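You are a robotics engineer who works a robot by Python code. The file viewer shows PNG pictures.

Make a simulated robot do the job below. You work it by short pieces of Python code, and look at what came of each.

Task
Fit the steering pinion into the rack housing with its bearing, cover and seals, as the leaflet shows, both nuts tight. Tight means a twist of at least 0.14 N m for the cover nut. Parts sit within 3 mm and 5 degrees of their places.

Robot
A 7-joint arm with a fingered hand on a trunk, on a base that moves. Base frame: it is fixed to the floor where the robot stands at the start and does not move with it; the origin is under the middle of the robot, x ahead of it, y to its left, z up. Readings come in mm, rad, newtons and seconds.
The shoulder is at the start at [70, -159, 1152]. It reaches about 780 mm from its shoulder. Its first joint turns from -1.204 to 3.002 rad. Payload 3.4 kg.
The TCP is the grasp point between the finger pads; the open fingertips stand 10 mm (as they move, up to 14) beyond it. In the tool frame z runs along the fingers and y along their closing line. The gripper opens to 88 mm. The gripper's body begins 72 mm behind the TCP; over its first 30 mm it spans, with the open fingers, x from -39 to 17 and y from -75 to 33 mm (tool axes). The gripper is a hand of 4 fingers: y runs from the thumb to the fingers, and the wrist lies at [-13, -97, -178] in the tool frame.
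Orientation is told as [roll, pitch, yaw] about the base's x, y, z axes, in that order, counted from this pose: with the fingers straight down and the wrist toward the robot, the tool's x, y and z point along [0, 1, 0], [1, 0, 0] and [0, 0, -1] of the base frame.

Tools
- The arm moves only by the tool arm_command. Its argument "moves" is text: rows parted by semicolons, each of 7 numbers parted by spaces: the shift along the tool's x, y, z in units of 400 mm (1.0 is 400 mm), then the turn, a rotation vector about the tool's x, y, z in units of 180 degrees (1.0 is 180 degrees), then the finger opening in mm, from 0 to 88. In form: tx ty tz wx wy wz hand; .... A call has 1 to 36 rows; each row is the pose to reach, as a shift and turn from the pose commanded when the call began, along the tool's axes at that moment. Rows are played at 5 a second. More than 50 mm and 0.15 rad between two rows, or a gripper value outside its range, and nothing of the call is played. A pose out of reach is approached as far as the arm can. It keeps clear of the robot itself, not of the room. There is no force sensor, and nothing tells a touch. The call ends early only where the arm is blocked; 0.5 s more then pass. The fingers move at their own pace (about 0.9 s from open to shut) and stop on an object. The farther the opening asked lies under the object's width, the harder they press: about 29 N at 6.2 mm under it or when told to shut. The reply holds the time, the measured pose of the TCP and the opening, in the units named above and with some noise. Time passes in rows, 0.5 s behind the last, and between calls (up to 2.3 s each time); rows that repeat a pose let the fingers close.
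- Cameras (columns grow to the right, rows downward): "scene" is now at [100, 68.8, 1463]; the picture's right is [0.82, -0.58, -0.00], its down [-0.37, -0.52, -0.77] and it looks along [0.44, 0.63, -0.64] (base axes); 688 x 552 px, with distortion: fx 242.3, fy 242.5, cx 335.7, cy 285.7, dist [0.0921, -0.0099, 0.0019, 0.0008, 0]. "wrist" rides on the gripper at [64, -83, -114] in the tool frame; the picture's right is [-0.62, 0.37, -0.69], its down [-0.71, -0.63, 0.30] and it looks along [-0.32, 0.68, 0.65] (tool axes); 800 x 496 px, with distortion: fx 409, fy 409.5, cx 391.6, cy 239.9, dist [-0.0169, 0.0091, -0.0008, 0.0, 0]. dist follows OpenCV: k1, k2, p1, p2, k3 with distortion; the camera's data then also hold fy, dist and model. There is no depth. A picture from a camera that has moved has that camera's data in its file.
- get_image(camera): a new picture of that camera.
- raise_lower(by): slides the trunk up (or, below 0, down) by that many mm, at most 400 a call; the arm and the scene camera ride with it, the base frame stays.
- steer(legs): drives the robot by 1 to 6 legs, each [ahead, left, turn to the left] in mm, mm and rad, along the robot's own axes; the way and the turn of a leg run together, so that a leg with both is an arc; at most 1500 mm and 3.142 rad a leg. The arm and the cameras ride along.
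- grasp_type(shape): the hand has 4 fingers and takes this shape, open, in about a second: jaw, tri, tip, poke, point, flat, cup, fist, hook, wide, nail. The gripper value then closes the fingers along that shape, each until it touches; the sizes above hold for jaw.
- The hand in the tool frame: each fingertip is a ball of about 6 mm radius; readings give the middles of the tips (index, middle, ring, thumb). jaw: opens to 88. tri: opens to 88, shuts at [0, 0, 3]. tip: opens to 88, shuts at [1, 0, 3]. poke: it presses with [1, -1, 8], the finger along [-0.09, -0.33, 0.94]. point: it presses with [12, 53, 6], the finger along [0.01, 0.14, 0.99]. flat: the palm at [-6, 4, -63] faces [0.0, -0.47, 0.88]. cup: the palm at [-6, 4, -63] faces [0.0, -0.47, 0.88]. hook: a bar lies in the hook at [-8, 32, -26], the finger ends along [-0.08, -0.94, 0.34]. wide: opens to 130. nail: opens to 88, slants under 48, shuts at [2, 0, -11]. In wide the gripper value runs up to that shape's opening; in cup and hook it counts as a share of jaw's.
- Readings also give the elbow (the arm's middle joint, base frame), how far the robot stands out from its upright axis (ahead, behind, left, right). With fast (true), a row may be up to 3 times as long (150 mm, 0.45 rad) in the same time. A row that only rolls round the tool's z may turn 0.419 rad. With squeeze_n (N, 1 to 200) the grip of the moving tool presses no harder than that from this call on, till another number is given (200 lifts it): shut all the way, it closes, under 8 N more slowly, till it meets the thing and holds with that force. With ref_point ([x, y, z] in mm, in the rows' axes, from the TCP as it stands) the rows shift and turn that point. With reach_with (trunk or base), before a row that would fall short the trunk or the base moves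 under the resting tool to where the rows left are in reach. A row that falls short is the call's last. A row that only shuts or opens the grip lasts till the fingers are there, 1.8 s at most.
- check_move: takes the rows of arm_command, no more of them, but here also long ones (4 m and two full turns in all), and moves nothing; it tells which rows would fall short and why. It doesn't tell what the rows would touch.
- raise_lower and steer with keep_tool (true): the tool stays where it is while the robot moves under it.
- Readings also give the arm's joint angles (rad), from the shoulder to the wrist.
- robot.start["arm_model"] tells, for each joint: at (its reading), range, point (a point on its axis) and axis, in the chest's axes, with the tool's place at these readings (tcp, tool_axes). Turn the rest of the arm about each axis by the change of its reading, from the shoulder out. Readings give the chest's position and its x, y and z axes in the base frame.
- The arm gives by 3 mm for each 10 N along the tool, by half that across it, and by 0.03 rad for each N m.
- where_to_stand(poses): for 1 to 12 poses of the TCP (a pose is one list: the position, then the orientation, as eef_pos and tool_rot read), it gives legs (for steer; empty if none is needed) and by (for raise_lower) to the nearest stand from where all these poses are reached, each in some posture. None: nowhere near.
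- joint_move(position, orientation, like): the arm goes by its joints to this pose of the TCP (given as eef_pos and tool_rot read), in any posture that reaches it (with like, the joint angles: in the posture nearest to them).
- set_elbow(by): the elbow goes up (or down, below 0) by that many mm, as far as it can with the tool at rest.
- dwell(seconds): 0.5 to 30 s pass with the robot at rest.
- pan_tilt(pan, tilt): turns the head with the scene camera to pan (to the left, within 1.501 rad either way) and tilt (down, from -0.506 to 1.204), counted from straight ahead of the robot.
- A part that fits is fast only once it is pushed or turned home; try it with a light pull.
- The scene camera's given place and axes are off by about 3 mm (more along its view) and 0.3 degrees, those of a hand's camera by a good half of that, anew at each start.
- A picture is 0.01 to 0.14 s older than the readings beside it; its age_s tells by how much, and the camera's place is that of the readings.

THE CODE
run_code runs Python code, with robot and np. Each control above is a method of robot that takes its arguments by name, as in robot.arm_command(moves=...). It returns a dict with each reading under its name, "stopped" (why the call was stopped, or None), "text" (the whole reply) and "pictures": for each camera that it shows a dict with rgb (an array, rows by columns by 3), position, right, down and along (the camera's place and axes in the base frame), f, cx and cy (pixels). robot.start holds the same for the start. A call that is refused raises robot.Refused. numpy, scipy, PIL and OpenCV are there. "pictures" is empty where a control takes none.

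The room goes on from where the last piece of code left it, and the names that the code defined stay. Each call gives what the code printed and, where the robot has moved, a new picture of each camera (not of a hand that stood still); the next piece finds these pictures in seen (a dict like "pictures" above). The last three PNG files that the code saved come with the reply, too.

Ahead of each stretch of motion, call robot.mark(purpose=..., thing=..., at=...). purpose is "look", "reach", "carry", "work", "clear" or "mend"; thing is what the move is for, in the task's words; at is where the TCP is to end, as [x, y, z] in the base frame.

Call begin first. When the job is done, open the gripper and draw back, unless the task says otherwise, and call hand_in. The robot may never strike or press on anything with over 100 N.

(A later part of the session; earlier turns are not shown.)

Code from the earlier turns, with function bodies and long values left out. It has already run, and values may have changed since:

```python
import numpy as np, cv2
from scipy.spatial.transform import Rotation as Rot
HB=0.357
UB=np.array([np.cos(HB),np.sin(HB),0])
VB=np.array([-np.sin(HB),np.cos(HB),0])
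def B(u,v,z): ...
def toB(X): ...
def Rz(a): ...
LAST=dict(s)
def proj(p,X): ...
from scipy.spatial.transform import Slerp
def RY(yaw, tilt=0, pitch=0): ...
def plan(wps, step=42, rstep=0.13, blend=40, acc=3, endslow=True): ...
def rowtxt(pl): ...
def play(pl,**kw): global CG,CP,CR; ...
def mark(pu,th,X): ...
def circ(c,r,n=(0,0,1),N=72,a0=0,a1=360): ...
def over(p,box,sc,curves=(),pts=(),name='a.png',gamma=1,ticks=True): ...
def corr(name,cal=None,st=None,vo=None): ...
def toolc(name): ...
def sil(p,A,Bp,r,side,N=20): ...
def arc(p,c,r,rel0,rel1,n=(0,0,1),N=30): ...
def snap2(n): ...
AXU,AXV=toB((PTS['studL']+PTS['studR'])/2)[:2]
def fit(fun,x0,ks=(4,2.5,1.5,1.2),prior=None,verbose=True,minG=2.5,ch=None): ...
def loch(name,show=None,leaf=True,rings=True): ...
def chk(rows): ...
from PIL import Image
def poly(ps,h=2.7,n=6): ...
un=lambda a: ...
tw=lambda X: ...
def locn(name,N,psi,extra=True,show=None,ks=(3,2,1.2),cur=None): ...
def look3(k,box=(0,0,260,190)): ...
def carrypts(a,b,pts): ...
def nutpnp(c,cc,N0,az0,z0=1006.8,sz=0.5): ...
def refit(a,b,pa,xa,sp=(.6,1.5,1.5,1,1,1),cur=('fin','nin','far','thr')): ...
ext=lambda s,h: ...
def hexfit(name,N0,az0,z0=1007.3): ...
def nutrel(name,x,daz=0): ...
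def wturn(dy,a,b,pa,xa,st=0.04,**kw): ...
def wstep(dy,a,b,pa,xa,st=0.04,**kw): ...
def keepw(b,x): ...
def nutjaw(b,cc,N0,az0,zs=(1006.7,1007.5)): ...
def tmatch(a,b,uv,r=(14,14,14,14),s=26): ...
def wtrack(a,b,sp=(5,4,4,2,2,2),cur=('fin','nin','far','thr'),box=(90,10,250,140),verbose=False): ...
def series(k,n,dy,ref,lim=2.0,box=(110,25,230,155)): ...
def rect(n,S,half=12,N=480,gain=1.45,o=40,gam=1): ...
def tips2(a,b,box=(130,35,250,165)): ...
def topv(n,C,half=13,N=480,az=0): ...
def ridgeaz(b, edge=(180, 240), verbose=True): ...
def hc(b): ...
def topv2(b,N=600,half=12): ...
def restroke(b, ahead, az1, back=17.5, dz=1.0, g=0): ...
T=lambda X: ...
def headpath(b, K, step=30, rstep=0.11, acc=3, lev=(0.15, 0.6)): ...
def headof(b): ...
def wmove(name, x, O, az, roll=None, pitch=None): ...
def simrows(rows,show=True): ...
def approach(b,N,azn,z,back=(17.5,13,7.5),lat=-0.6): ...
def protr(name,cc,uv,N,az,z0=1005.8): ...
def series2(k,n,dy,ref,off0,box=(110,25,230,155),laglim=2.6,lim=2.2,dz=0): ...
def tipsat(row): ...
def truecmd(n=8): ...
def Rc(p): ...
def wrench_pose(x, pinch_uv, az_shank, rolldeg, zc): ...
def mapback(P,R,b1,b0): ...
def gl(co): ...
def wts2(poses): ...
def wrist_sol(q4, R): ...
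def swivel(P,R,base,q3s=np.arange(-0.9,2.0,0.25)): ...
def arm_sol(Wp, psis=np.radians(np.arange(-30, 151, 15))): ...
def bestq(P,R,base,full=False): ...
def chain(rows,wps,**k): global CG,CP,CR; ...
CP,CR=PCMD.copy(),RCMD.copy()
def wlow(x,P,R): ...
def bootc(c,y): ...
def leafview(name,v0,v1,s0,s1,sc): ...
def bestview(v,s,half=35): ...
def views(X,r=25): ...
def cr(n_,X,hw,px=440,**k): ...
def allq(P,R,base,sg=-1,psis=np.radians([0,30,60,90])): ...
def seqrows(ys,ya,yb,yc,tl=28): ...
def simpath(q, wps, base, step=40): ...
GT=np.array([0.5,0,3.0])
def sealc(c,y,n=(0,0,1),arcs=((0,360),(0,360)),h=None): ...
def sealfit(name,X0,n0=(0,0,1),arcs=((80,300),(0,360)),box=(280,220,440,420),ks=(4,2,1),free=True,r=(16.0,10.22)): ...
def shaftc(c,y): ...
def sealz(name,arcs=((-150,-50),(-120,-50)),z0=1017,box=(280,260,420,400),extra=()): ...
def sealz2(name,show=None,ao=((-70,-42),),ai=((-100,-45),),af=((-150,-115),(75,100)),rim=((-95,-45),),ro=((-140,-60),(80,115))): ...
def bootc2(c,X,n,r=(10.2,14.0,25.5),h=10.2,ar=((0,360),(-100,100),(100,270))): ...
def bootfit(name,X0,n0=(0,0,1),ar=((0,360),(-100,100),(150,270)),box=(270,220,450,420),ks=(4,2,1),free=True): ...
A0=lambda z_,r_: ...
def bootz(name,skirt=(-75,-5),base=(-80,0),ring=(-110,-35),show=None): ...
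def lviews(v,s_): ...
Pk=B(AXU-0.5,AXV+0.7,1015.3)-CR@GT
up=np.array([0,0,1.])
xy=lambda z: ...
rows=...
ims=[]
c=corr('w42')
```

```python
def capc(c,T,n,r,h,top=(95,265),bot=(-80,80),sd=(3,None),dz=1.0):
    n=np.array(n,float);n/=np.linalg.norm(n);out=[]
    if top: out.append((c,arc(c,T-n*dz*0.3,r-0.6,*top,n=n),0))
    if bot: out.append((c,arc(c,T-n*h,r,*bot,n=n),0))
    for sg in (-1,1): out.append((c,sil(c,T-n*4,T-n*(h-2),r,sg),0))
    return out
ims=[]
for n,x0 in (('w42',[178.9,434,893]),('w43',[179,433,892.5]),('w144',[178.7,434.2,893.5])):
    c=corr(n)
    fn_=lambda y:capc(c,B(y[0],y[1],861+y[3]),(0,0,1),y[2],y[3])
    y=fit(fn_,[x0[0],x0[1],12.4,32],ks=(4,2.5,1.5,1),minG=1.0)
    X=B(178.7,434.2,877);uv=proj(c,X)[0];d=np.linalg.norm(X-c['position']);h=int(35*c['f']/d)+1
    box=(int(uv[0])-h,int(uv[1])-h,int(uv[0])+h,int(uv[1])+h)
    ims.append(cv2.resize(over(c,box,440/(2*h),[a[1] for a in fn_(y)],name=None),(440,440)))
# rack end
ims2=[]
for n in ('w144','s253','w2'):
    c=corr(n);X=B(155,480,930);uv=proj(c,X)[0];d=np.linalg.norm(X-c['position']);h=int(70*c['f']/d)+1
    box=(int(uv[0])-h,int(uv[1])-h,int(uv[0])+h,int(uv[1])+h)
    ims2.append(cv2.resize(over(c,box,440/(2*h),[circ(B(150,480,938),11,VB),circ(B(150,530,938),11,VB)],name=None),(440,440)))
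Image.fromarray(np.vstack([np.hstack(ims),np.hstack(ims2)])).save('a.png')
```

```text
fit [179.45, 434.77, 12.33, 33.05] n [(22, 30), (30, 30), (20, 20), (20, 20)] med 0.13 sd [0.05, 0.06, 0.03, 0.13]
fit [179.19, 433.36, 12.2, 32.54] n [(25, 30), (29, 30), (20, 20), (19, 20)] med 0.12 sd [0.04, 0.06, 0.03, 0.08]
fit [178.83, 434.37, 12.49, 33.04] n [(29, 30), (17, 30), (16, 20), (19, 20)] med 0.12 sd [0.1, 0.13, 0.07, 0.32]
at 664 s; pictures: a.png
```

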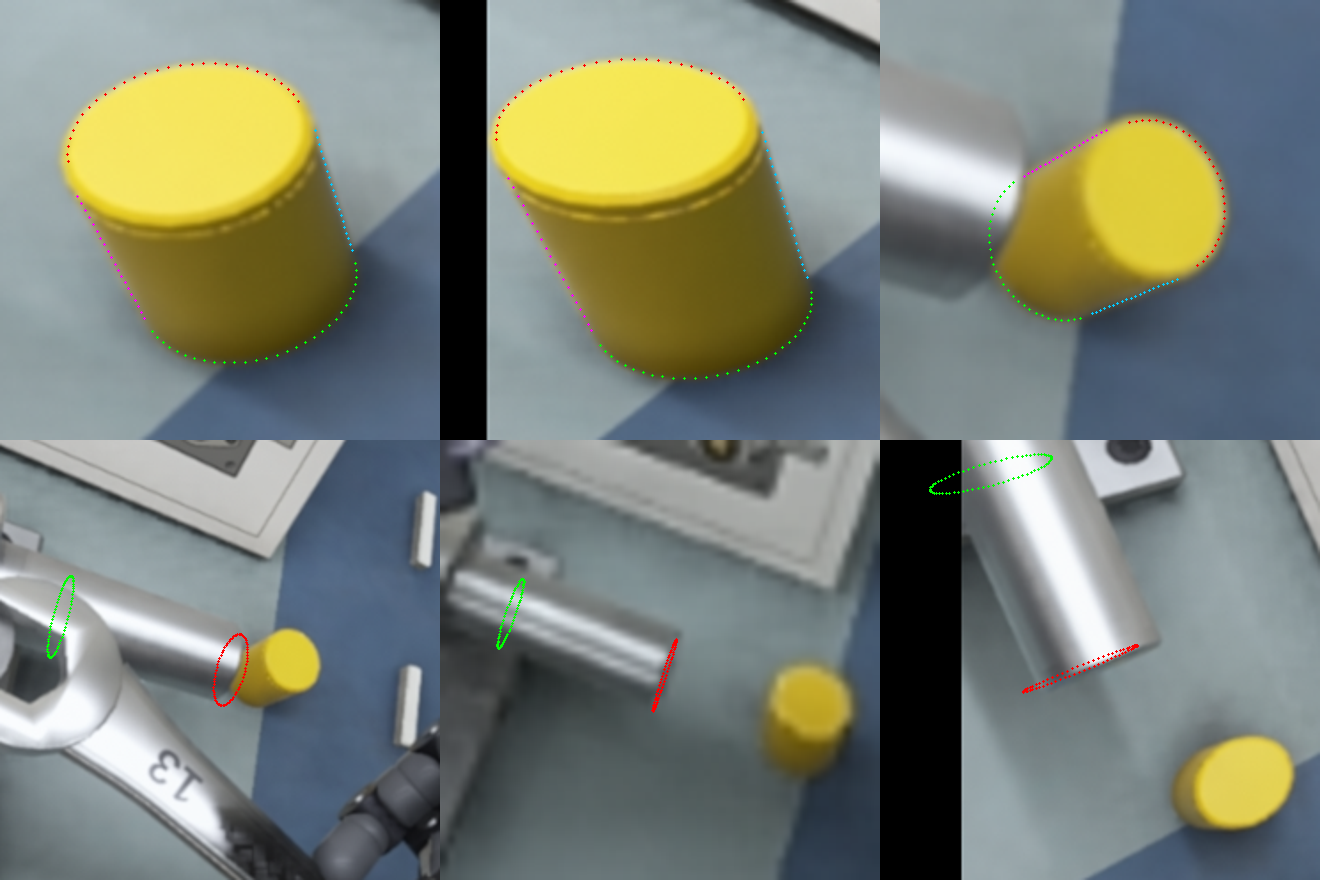

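```python
CAPR,CAPH=12.3,33.0
def caprows(yaw):
    Rk=RY(yaw,0)
    rows=[(CP-2.0*up,CR,58)]
    P1=CP-2.0*up-CR[:,2]*75
    rows=chain(rows,[(P1,CR,58),(B(172,490,1065),Slerp([0,1],Rot.from_matrix([CR,Rk]))(0.6).as_matrix(),46),(B(179.3,435,985),Rk,40),(B(179.3,435,922),Rk,40)],step=[30,42,42,35],blend=[25,45,35])
    return rows,Rk
for yaw in (50,60,75):
    rows,Rk=caprows(yaw)
    r2=chain(rows,[(B(179.3,435,886),Rk,40),(B(179.3,435,1000),Rk,20),(B(150,520,1150),Rk,20),(B(118.7,608.7,1140),Rk,20),(B(118.7,608.7,1090),Rk,20)],step=50,acc=1)
    print(yaw,len(rows),len(r2))
    chk(rows)
    sub=[rows[3],rows[7],rows[-1],(B(179.3,435,886),Rk,40),(B(179.3,435,1000),Rk,20),(B(150,520,1150),Rk,20),(B(118.7,608.7,1140),Rk,20),(B(118.7,608.7,1090),Rk,20)]
    print(robot.check_move(moves=rowtxt(sub))['text'])
```

```text
50 12 21
12 would fall short: row 8, 9, 10, 11, 12 (row 8: joint 4 at its end (1 is at the shoulder); short by 16.0 mm and 0.035 rad; the last pose is in reach with the trunk moved by -200.0 mm; with reach_with the robot looks for a place from which the rows are in reach)
would fall short: row 2, 3, 4, 5, 6 (row 2: joint 4 at its end (1 is at the shoulder); short by 16.0 mm and 0.052 rad; another posture of the arm reaches the last pose; with reach_with the robot looks for a place from which the rows are in reach)
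fingertips at the last pose, as now bent (base frame): [[420.0, 700.0, 1087.0], [416.0, 668.0, 1138.0], [428.0, 661.0, 1143.0], [401.0, 645.0, 1088.0]]
60 12 21
12 would fall short: row 9, 10, 11, 12 (row 9: joint 4 at its end (1 is at the shoulder); short by 41.0 mm and 0.087 rad; the last pose is in reach with the trunk moved by 50.0 mm; with reach_with the robot looks for a place from which the rows are in reach)
would fall short: row 3, 4, 5, 6 (row 3: joint 4 at its end (1 is at the shoulder); short by 108.0 mm and 0.105 rad; another posture of the arm reaches the last pose; with reach_with the robot looks for a place from which the rows are in reach)
fingertips at the last pose, as now bent (base frame): [[415.0, 701.0, 1087.0], [417.0, 669.0, 1138.0], [430.0, 664.0, 1143.0], [407.0, 643.0, 1088.0]]
75 12 21
12 every row is in reach
every row is in reach
fingertips at the last pose, as now bent (base frame): [[408.0, 701.0, 1087.0], [418.0, 671.0, 1138.0], [432.0, 669.0, 1143.0], [414.0, 643.0, 1088.0]]
at 664 s; pictures: scene, wrist
```

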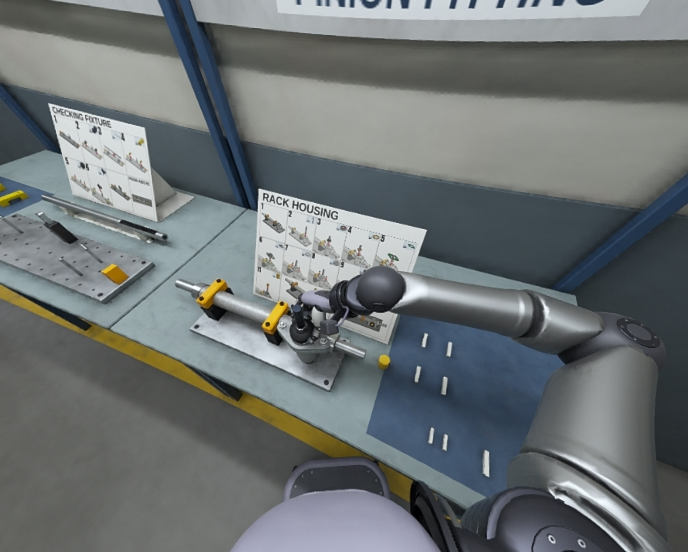

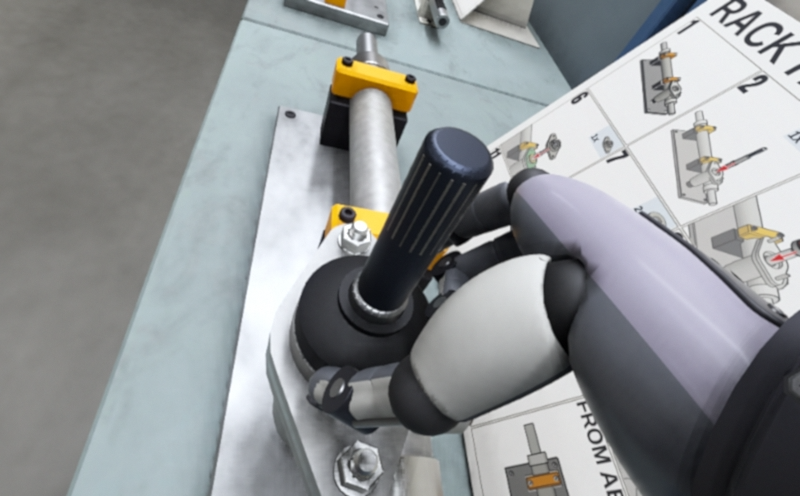

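```python
def caprows(yaw,tilt):
    Rk=RY(yaw,tilt)
    rows=[(CP-2.0*up,CR,58)]
    P1=CP-2.0*up-CR[:,2]*75
    Ph=B(179.5,435,918)-Rk@GT
    rows=chain(rows,[(P1,CR,58),(B(178,490,1065),Slerp([0,1],Rot.from_matrix([CR,Rk]))(0.6).as_matrix(),46),(Ph+65*up+6*UB,Rk,40),(Ph,Rk,40)],step=[30,42,42,35],blend=[25,45,35])
    return rows,Rk
rows,Rk=caprows(75,15)
r2=chain(rows,[(B(179.3,435,886),Rk,40),(B(179.3,435,1000),Rk,20),(B(150,520,1150),Rk,20),(B(118.7,608.7,1140),Rk,20),(B(118.7,608.7,1090),Rk,20)],step=48,acc=1)
chk(r2)
simrows(r2)
```

```text
22 every row is in reach
[ 120.  609. 1019.] [154  97 134  10 217   0] [ 1.42  0.91  1.76  2.29 -1.74 -0.9   0.93]
[ 124.  606. 1027.] [155 104 135  15 221   0] [ 1.44  0.92  1.78  2.28 -1.7  -0.91  0.91]
[ 132.  602. 1045.] [158 120 137  18 228   0] [ 1.47  0.94  1.81  2.26 -1.62 -0.94  0.87]
[ 145.  595. 1070.] [162 145 139  24 238   0] [ 1.52  0.96  1.85  2.22 -1.51 -0.98  0.8 ]
[ 158.  565. 1080.] [162 175 133  33 240   0] [ 1.52  1.05  1.89  2.23 -1.4  -1.03  0.66]
[ 169.  526. 1072.] [156 202 123  59 240   0] [ 1.5   1.19  1.92  2.26 -1.32 -1.05  0.48]
[ 177.  490. 1055.] [151 223 110  92 238   0] [ 1.45  1.32  1.92  2.29 -1.27 -1.05  0.29]
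[ 182.  462. 1025.] [146 234  93 118 236   0] [ 1.38  1.43  1.89  2.32 -1.27 -1.01  0.12]
[185. 441. 990.] [140 240  76 135 235   0] [ 1.31  1.51  1.84  2.34 -1.3  -0.94 -0.02]
[184. 435. 955.] [130 215  60 139 211   0] [ 1.24  1.53  1.77  2.34 -1.36 -0.86 -0.08]
[182. 435. 932.] [123 198  51 138 188   0] [ 1.19  1.52  1.73  2.33 -1.41 -0.8  -0.1 ]
[181. 435. 921.] [119 190  46 137 176   0] [ 1.17  1.51  1.71  2.32 -1.44 -0.77 -0.1 ]
[179. 435. 912.] [116 185  42 138 167   0] [ 1.16  1.5   1.69  2.32 -1.46 -0.74 -0.1 ]
[179. 435. 955.] [133 217  64 141 211   0] [ 1.24  1.53  1.77  2.35 -1.37 -0.85 -0.07]
[178. 440. 998.] [150 240  87 138 238   0] [ 1.32  1.52  1.85  2.37 -1.29 -0.96 -0.01]
[ 172.  456. 1037.] [163 237 111 121 240   0] [ 1.41  1.45  1.93  2.36 -1.25 -1.06  0.12]
[ 165.  477. 1074.] [179 234 136 102 240   0] [ 1.49  1.33  1.99  2.33 -1.23 -1.15  0.25]
[ 158.  498. 1111.] [201 237 161  86 240   0] [ 1.58  1.2   2.03  2.28 -1.21 -1.23  0.36]
[ 148.  527. 1141.] [218 236 184  71 240   0] [ 1.66  1.05  2.04  2.21 -1.23 -1.28  0.48]
[ 134.  567. 1145.] [211 212 198  45 240   0] [ 1.69  0.89  2.    2.17 -1.31 -1.27  0.59]
[ 120.  604. 1132.] [196 181 204  27 240   0] [ 1.7   0.76  1.94  2.14 -1.41 -1.23  0.68]
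[ 119.  609. 1090.] [183 142 184  -3 240   0] [ 1.62  0.78  1.88  2.2  -1.52 -1.16  0.7 ]
at 664 s; pictures: scene, wrist
```

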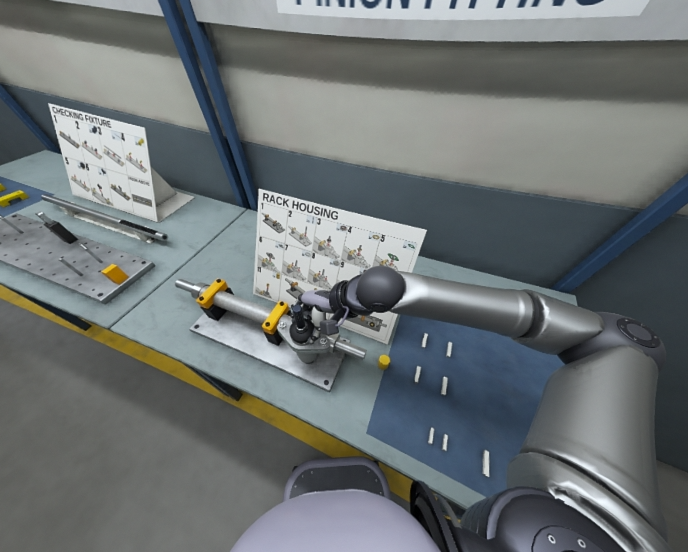

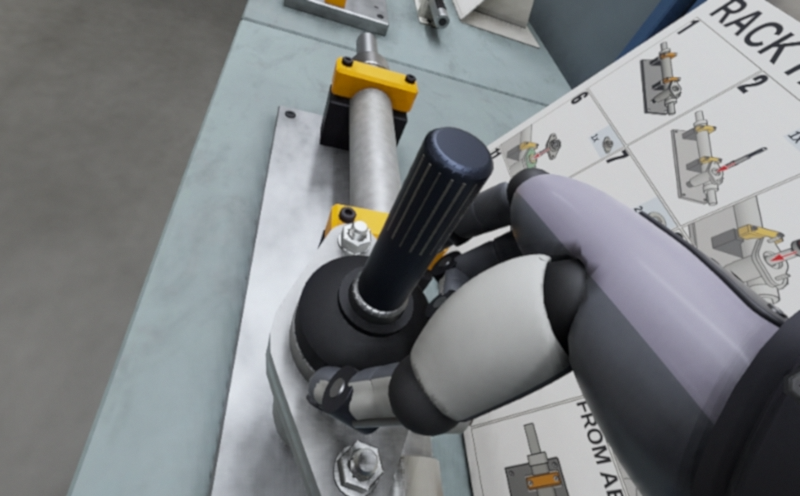

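```python
rows,Rk=caprows(75,15)
mark('clear','boot',rows[3][0])
rel=[(rows[0][0],CR,48)]
mark('reach','cap',rows[-1][0])
play(rel+rows,squeeze_n=200)
print(LAST['fingertips'])
w,s=snap2('254')
c=corr('w254')
fn_=lambda y:capc(c,B(y[0],y[1],y[2]),(0,0,1),CAPR,CAPH)
over(c,(200,200,600,496),3,[a[1] for a in fn_([179.3,435,894])])
```

```text
t 668.8 tcp [181.32 434.64 920.6 ] meas-cmd [ 0.61 -0.04 -0.17] rot [0.0019, 0.0014, -0.002] w 40.3 q [1.283, 1.506, 1.607, 2.32, -1.429, -0.771, -0.101] chest z 1156.4
[[0.2, 25.9, 3.0], [-7.0, -3.1, -39.4], [-21.9, -5.9, -47.5], [0.0, -26.6, 1.5]]
at 669 s; pictures: scene, wrist, a.png
```

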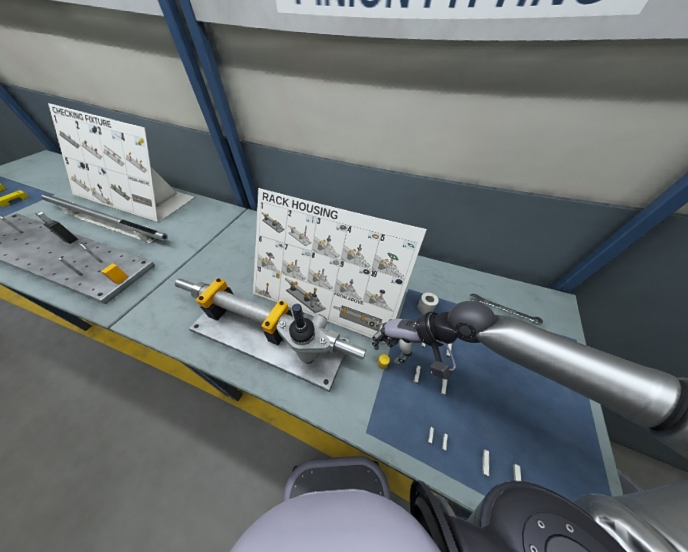

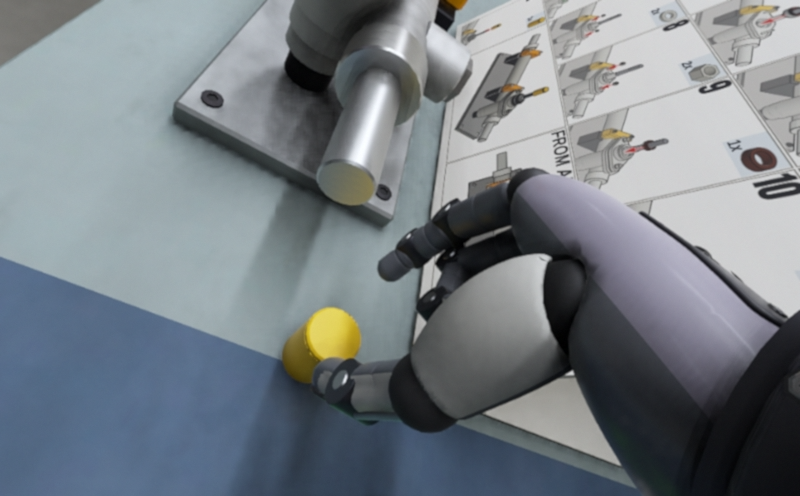

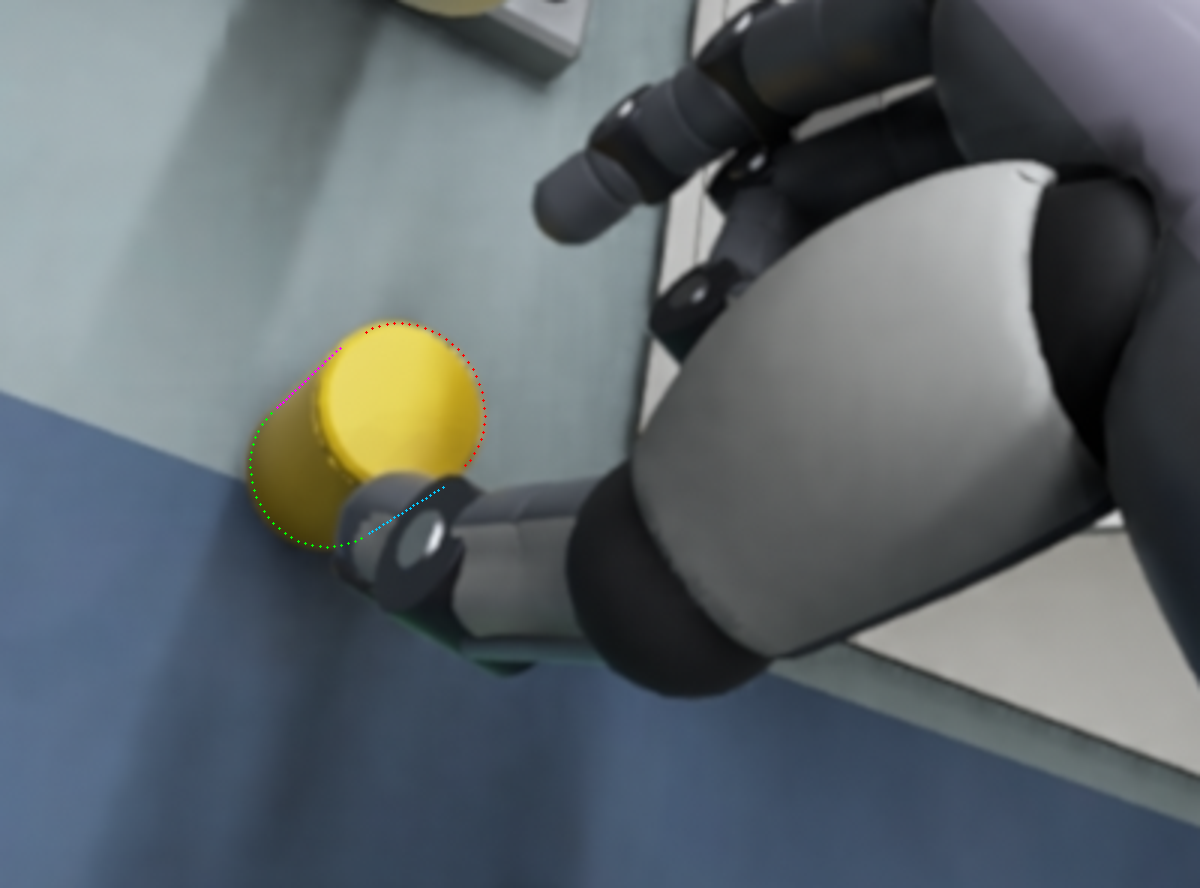

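```python
c=corr('w254')
def fn_(y):
    T=B(y[0],y[1],y[2]);n=up
    return [(c,arc(c,T-n*0.3,CAPR-0.6,115,265),0),(c,arc(c,T-n*CAPH,CAPR,-80,50),0),(c,sil(c,T-n*4,T-n*(CAPH-2),CAPR,1),0)]
y=fit(fn_,[179.3,435,894],ks=(3,2,1),minG=1.0,prior=lambda y:(y[2]-894)*1.5)
over(c,(260,290,400,400),8,[a[1] for a in fn_(y)])
P,R=toolc('w254');print(toB(P),toB(CP),toB(P+R@GT))
YC=y.copy()
```

```text
fit [178.8, 434.48, 894.05] n [(21, 30), (30, 30), (16, 20)] med 0.14 sd [0.07, 0.09, 0.2]
[180.34 433.86 921.17] [180.72 434.67 920.77] [179.12 434.2  918.41]
at 669 s; pictures: a.png
```

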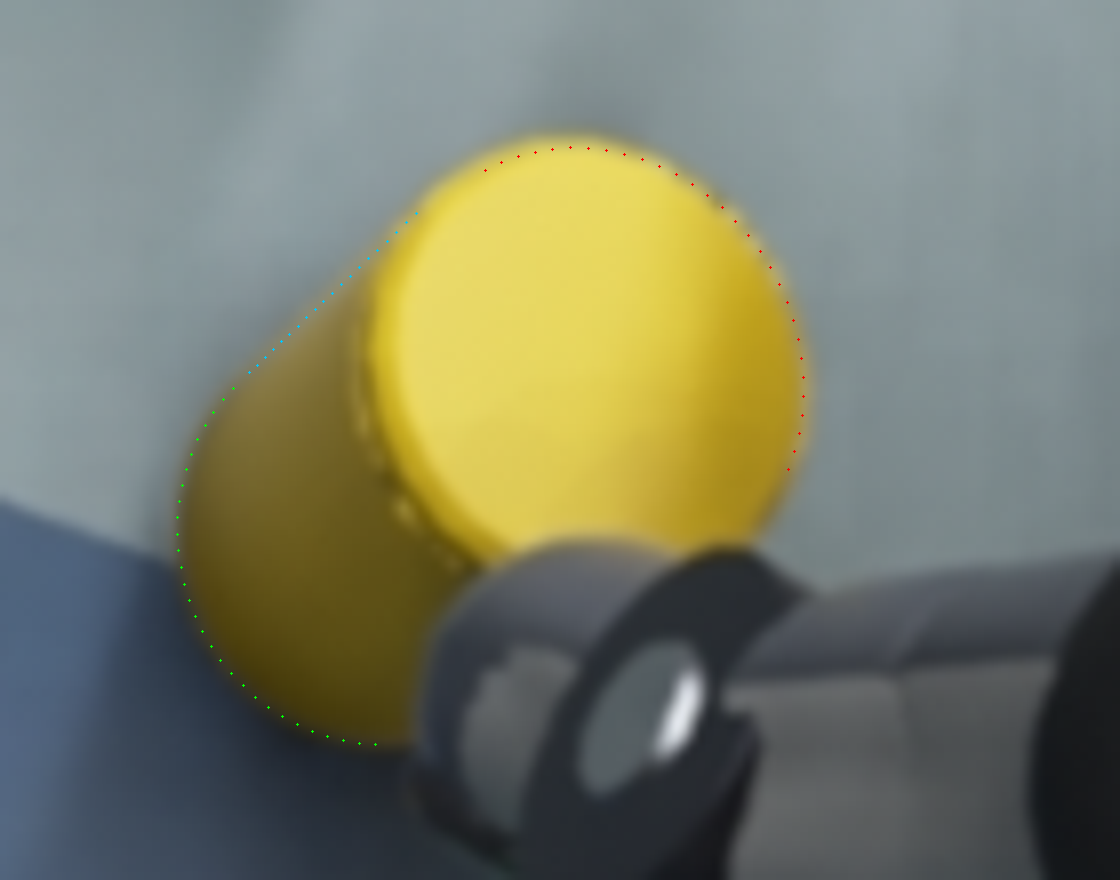

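```python
Pg=CP+(B(YC[0],YC[1],882.5)-(P+R@GT))
mark('reach','cap',Pg)
rows=plan([(Pg,CR,31)],step=14,acc=2)
rows=[(p,R_,g) for (p,R_,_),g in zip(rows,np.linspace(40,32,len(rows)+1)[1:])]
rows+=[(Pg,CR,0)]
print([ (toB(p).round(1).tolist(),round(g)) for p,_,g in rows])
play(rows,squeeze_n=7.5)
print(LAST['fingertips'])
w,s=snap2('255')
c=corr('w255')
over(c,(260,240,440,420),6,[a[1] for a in capc(c,B(*YC),up,CAPR,CAPH)])
```

```text
[([180.7, 434.7, 914.8], 38), ([180.6, 434.8, 902.8], 36), ([180.5, 434.9, 890.8], 34), ([180.4, 435.0, 884.9], 32), ([180.4, 435.0, 884.9], 0)]
t 671.6 tcp [179.98 435.03 885.3 ] meas-cmd [-0.42  0.08  0.44] rot [-0.0001, 0.0012, -0.002] w 21.6 q [1.229, 1.47, 1.532, 2.278, -1.503, -0.679, -0.122] chest z 1156.4
[[0.2, 15.9, 3.5], [-7.0, -2.8, -46.6], [-21.6, -6.0, -51.7], [-0.2, -16.2, 2.5]]
at 672 s; pictures: scene, wrist, a.png
```

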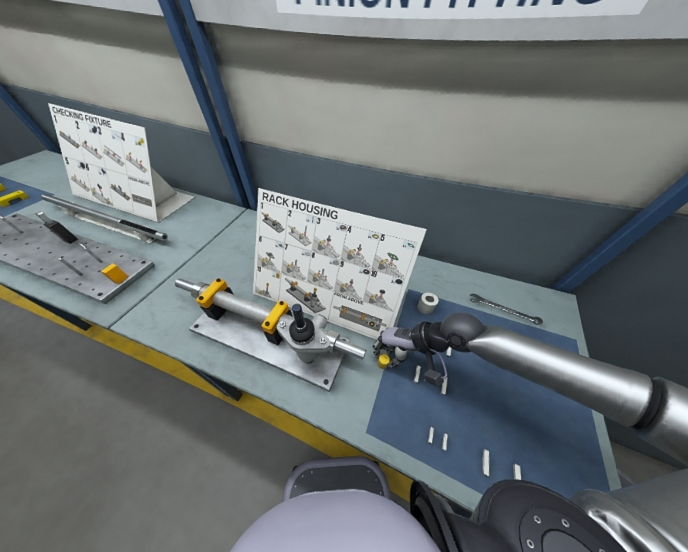

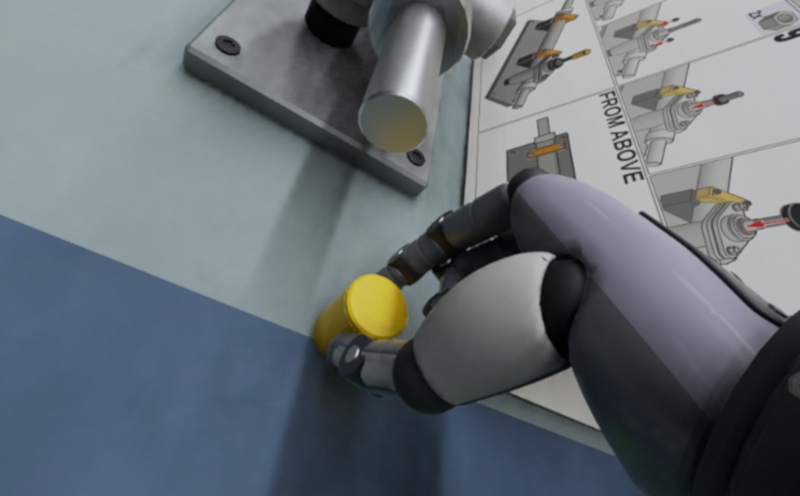

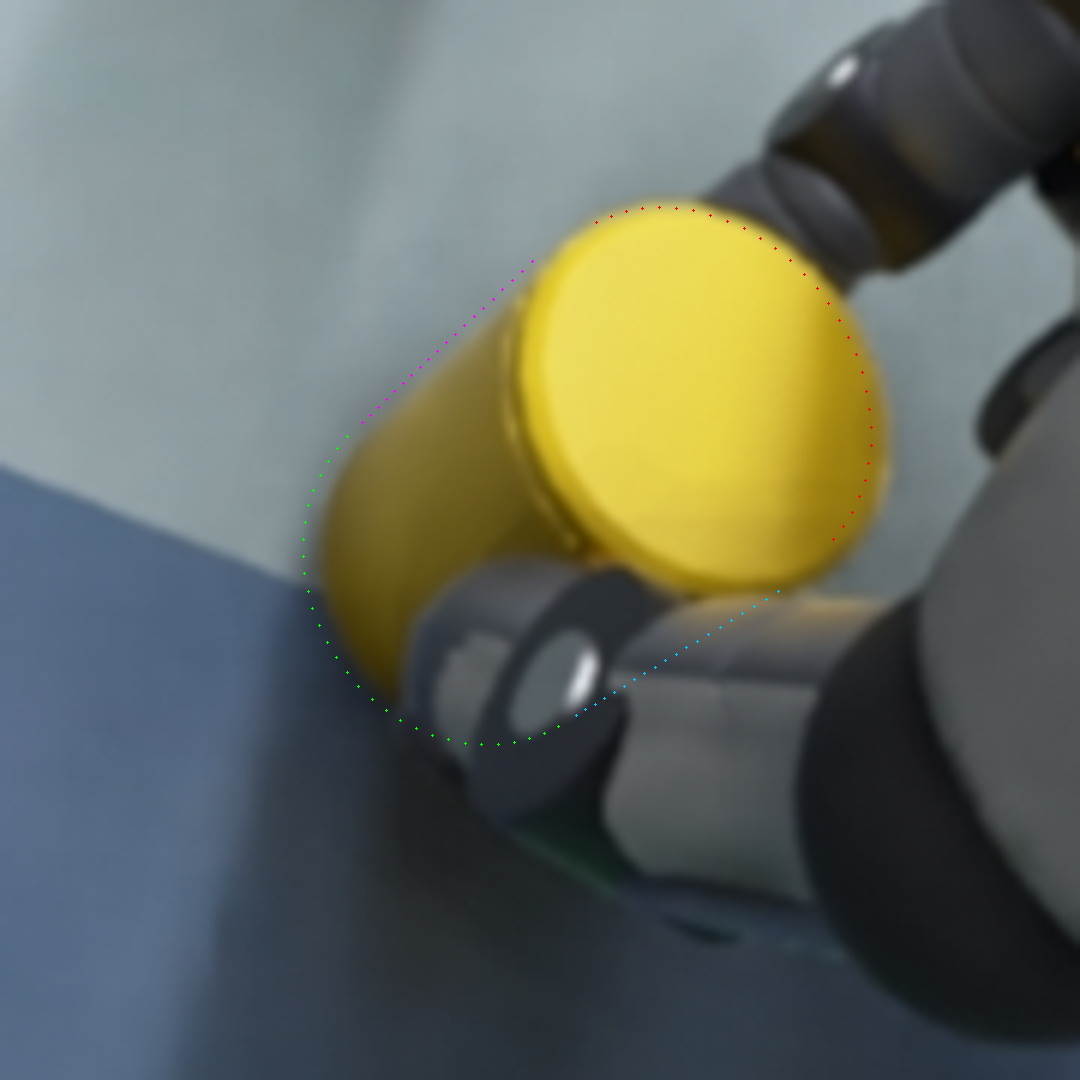

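```python
xh=CR[:,0].copy();xh[2]=0;xh/=np.linalg.norm(xh);yh_=np.cross(xh,up)
print(Rz(-HB)@xh,Rz(-HB)@yh_,Rz(-HB)@CR[:,1])
P,R=toolc('w255')
Tcap=B(YC[0],YC[1],894)  # top centre now
botrel=Tcap-CAPH*up-CP
Ph=B(AXU,AXV,1098.4+14)-20*xh-8*yh_-botrel
mark('carry','cap',Ph)
rows=plan([(CP+20*up,CR,0),(B(180,440,1010),CR,0),(B(158,530,1140),CR,0),(Ph,CR,0)],step=[14,44,44,36],blend=[0,60,45])
for p,_,g in rows: print(toB(p).round(0),end=' ')
chk(rows)
play(rows)
print(LAST['fingertips'])
w,s=snap2('256')
over(corr('w256'),(200,220,480,480),4,gamma=0.8)
```

```text
[-0.97  0.26  0.  ] [0.26 0.97 0.  ] [0.26 0.97 0.  ]
[180. 435. 889.] [180. 435. 898.] [180. 436. 923.] [180. 438. 963.] [ 179.  445. 1003.] [ 175.  461. 1039.] [ 169.  483. 1073.] [ 164.  506. 1105.] [ 156.  534. 1133.] [ 147.  565. 1138.] [ 141.  586. 1137.] [ 138.  596. 1136.] 12 every row is in reach
t 674.6 tcp [ 138.66  596.66 1135.6 ] meas-cmd [ 1.06  0.35 -0.66] rot [-0.0003, 0.0032, -0.002] w 22.1 q [1.707, 0.796, 1.937, 2.091, -1.363, -1.239, 0.602] chest z 1157.9
[[0.2, 15.9, 3.5], [-7.1, -1.6, -49.5], [-20.6, -3.7, -55.1], [-0.2, -16.2, 2.5]]
at 675 s; pictures: scene, wrist, a.png
```

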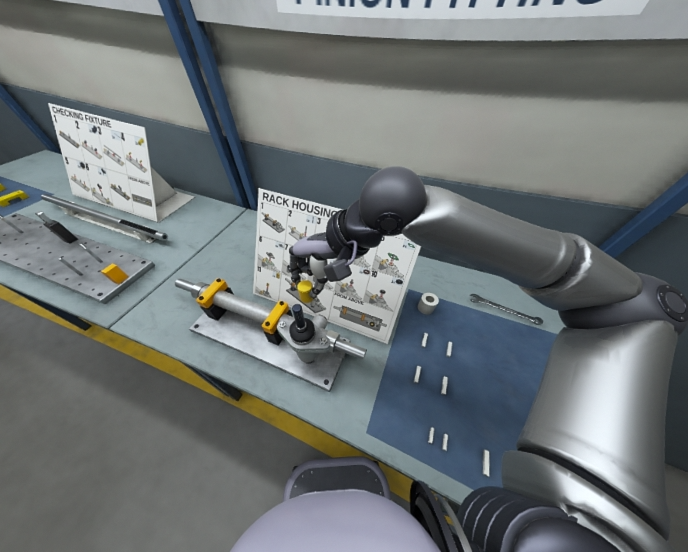

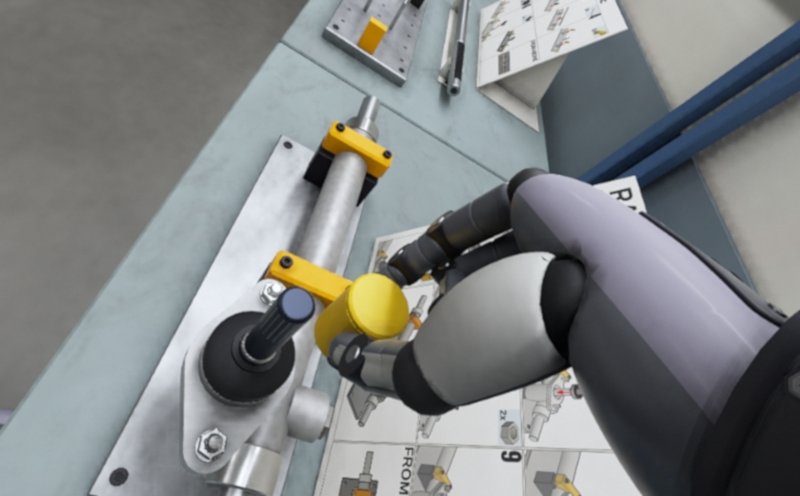

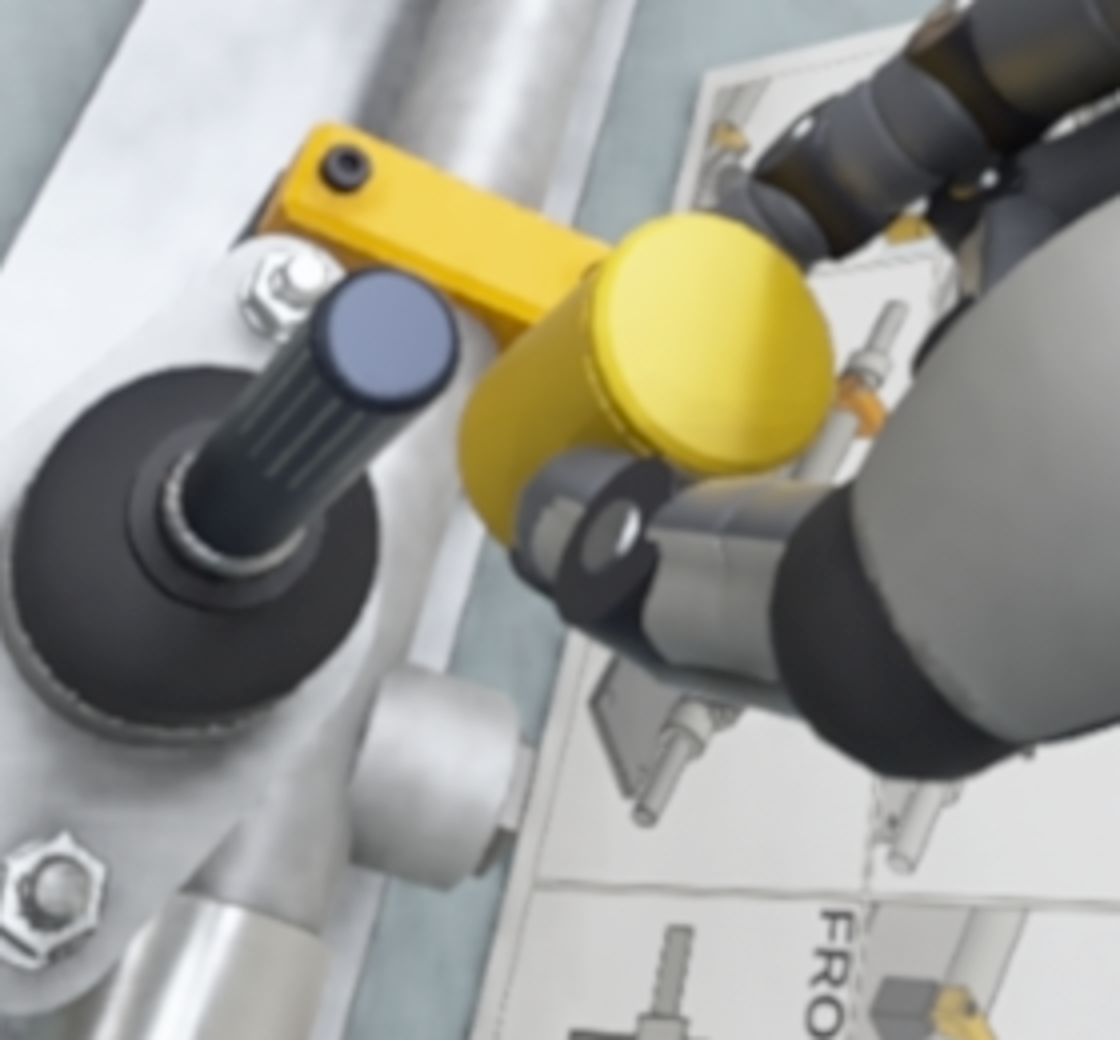

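```python
def capfit(name,X0,n0=(0,0,1),zprior=None,free=True,bot=(-80,15),show=(290,255,430,385),ks=(3,2,1)):
    c=corr(name);P,R=toolc(name);n0=np.array(n0,float)
    nn=lambda y:(n0+y[3]/57.3*UB+y[4]/57.3*VB)/np.linalg.norm(n0+y[3]/57.3*UB+y[4]/57.3*VB)
    def fn_(y):
        T=B(*y[:3]);n=nn(y)
        return [(c,arc(c,T-n*0.8,CAPR,95,270,n=n),0),(c,arc(c,T-n*CAPH,CAPR,*bot,n=n),0),(c,sil(c,T-n*5,T-n*(CAPH-2),CAPR,1),0),(c,arc(c,T-n*3.0,CAPR,-70,10,n=n),0,0.0)]
    pr=lambda y:np.r_[y[3:]*(0.05 if free else 5),[(y[2]-zprior)*2] if zprior else []]
    y=fit(fn_,[*toB(X0),0,0],ks=ks,prior=pr,minG=1.0,ch=None)
    T=B(*y[:3]);n=nn(y)
    print('top',toB(T),'in tool',(R.T@(T-P)).round(2),'bottom in tool',(R.T@(T-n*CAPH-P)).round(2),'tilt',np.degrees(Rz(-HB)@n)[:2].round(1))
    im=over(c,show,min(1300/(show[2]-show[0]),1100/(show[3]-show[1])),[a[1] for a in fn_(y)],name=None)
    return T,n,im
T5,n5,im5=capfit('w255',B(179.3,434.3,894),zprior=894,free=False)
T5b,n5b,_=capfit('w255',B(179.3,434.3,894),zprior=894,free=True)
P5,R5=toolc('w255')
loch('w256',leaf=False)
P6,R6=toolc('w256')
T6p=P6+R6@R5.T@(T5-P5)
T6,n6,im6=capfit('w256',T6p,R6@R5.T@up,zprior=T6p[2])
Image.fromarray(im5).save('a.png');Image.fromarray(im6).save('b.png')
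print(toB(T6p),np.degrees(Rz(-HB)@R6@R5.T@up)[:2])
```

```text
fit [180.19, 435.29, 893.2, -0.03, 0.04] n [(27, 30), (29, 30), (17, 20), (4, 30)] med 0.17 sd [0.1, 0.16, 0.27, 0.09, 0.1]
top [180.19 435.29 893.2 ] in tool [ 2.39  0.48 -8.21] bottom in tool [-6.26  0.45 23.64] tilt [-0.  0.]
fit [182.21, 438.66, 889.56, 2.21, 4.05] n [(27, 30), (29, 30), (20, 20), (7, 30)] med 0.16 sd [0.44, 0.69, 0.73, 0.59, 0.89]
top [182.21 438.66 889.56] in tool [ 0.41  4.26 -4.97] bottom in tool [-7.6   1.68 26.94] tilt [2.2 4. ]
loch w256 shift [ 0.93 -0.24 -1.51] pts 166 tool [ 137.11  596.11 1137.08] off [-0.49 -0.2   0.82]
fit [137.39, 597.35, 1145.64, 0.12, 1.43] n [(25, 30), (30, 30), (17, 20), (1, 30)] med 0.1 sd [0.14, 0.2, 0.2, 0.24, 0.35]
top [ 137.39  597.35 1145.64] in tool [ 2.28  1.26 -8.25] bottom in tool [-6.49  0.44 23.55] tilt [0.1 1.5]
[ 137.07  596.63 1145.63] [-0.03  0.08]
at 675 s; pictures: a.png, b.png
```

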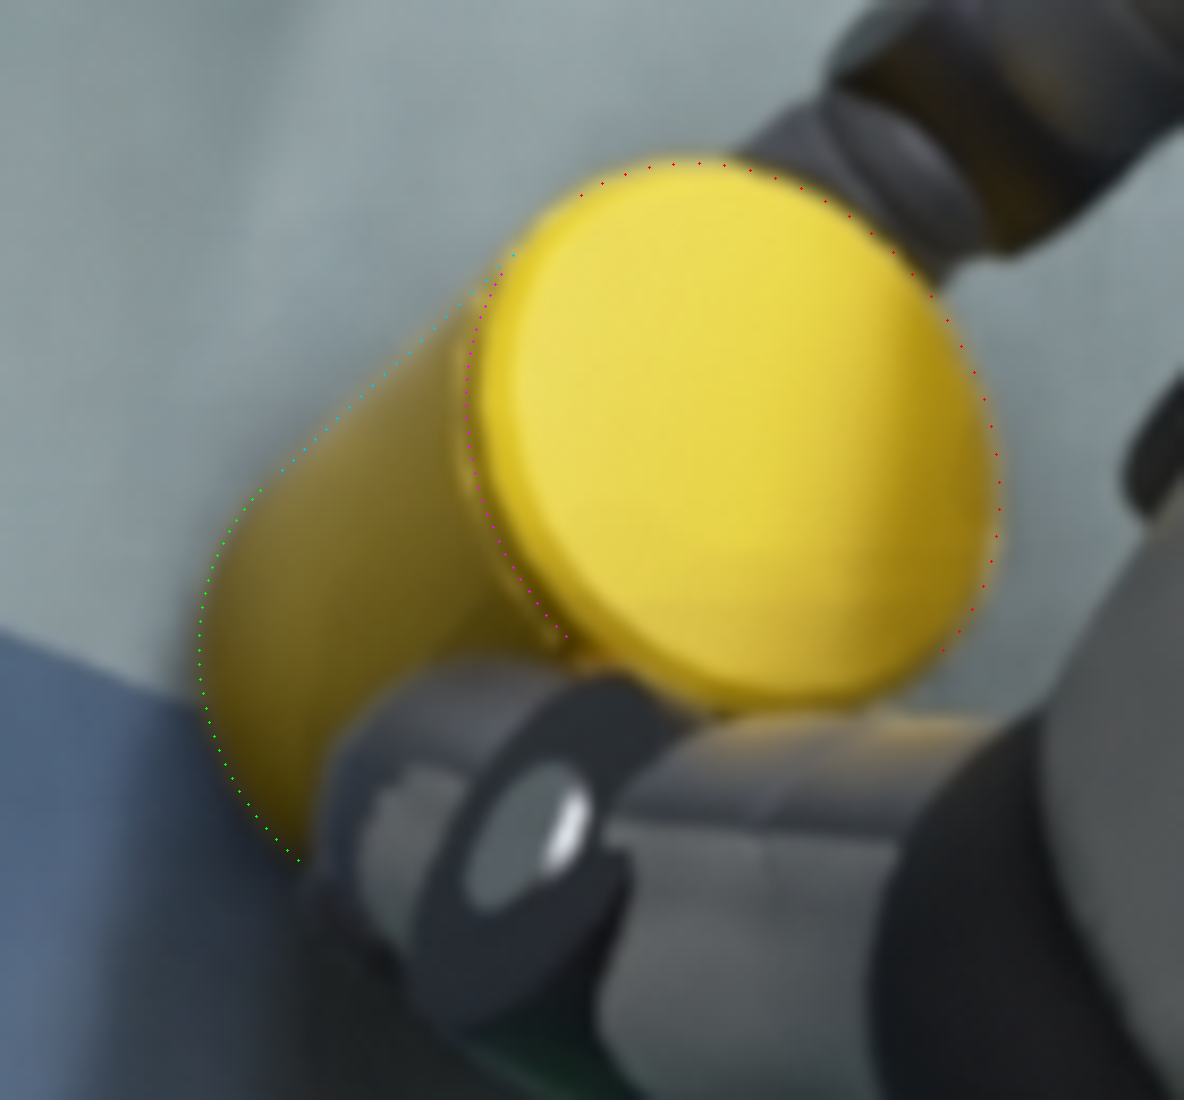

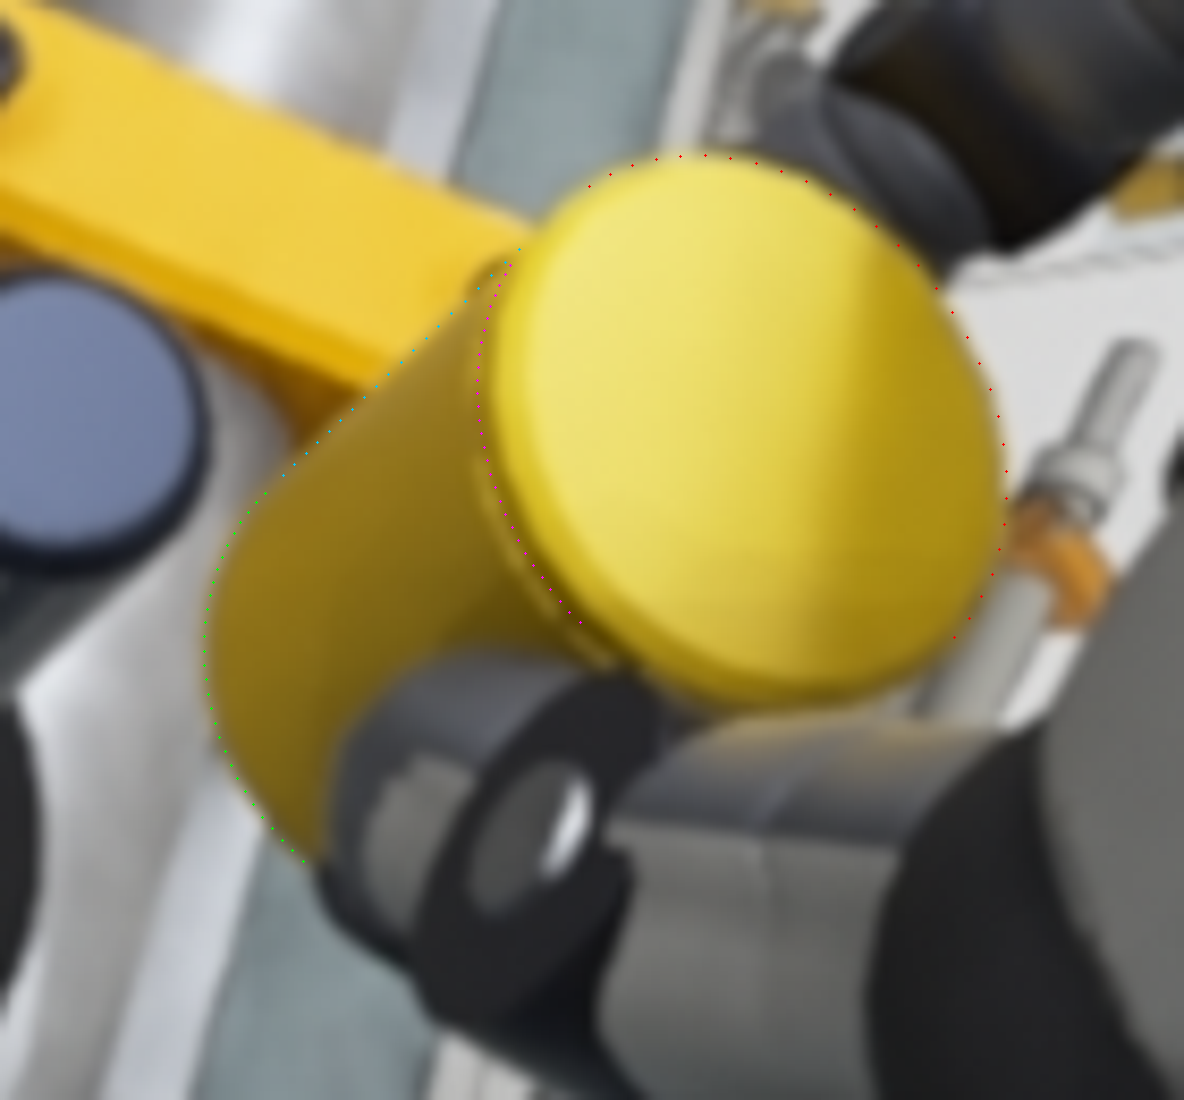

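```python
c=corr('w256')
def fs(y):
    T=B(y[0],y[1],1098.4)
    return [(c,circ(T,y[2]),0),(c,arc(c,T-1.4*up,8.75,110,230),0),(c,sil(c,B(y[0],y[1],1062),T-4*up,8.75,1),0),(c,sil(c,B(y[0],y[1],1075),T-4*up,8.75,-1),0)]
ys=fit(fs,[AXU,AXV,7.2],ks=(2,1.2,1),minG=1.5)
over(c,(235,270,335,370),10,[a[1] for a in fs(ys)],gamma=0.7)
print(bootz('w256'))
print(LAST['tool_rot'],np.degrees(Rot.from_matrix(R6@CR.T).as_rotvec()))
```

```text
fit [118.49, 609.24, 7.02] n [(62, 72), (18, 30), (16, 20), (17, 20)] med 0.18 sd [0.03, 0.05, 0.03]
fit [-0.12, 0.2, 1011.05, 1031.32, 1039.0] n [(26, 30), (30, 30), (30, 30), (30, 30), (30, 30), (30, 30), (37, 50)] med 0.16 sd [0.03, 0.05, 0.33, 0.22, 0.2]
[  -0.12    0.2  1011.05 1031.32 1039.  ]
[0.265, 0.0, 1.664] [-0.07  0.11 -0.03]
at 675 s; pictures: a.png
```

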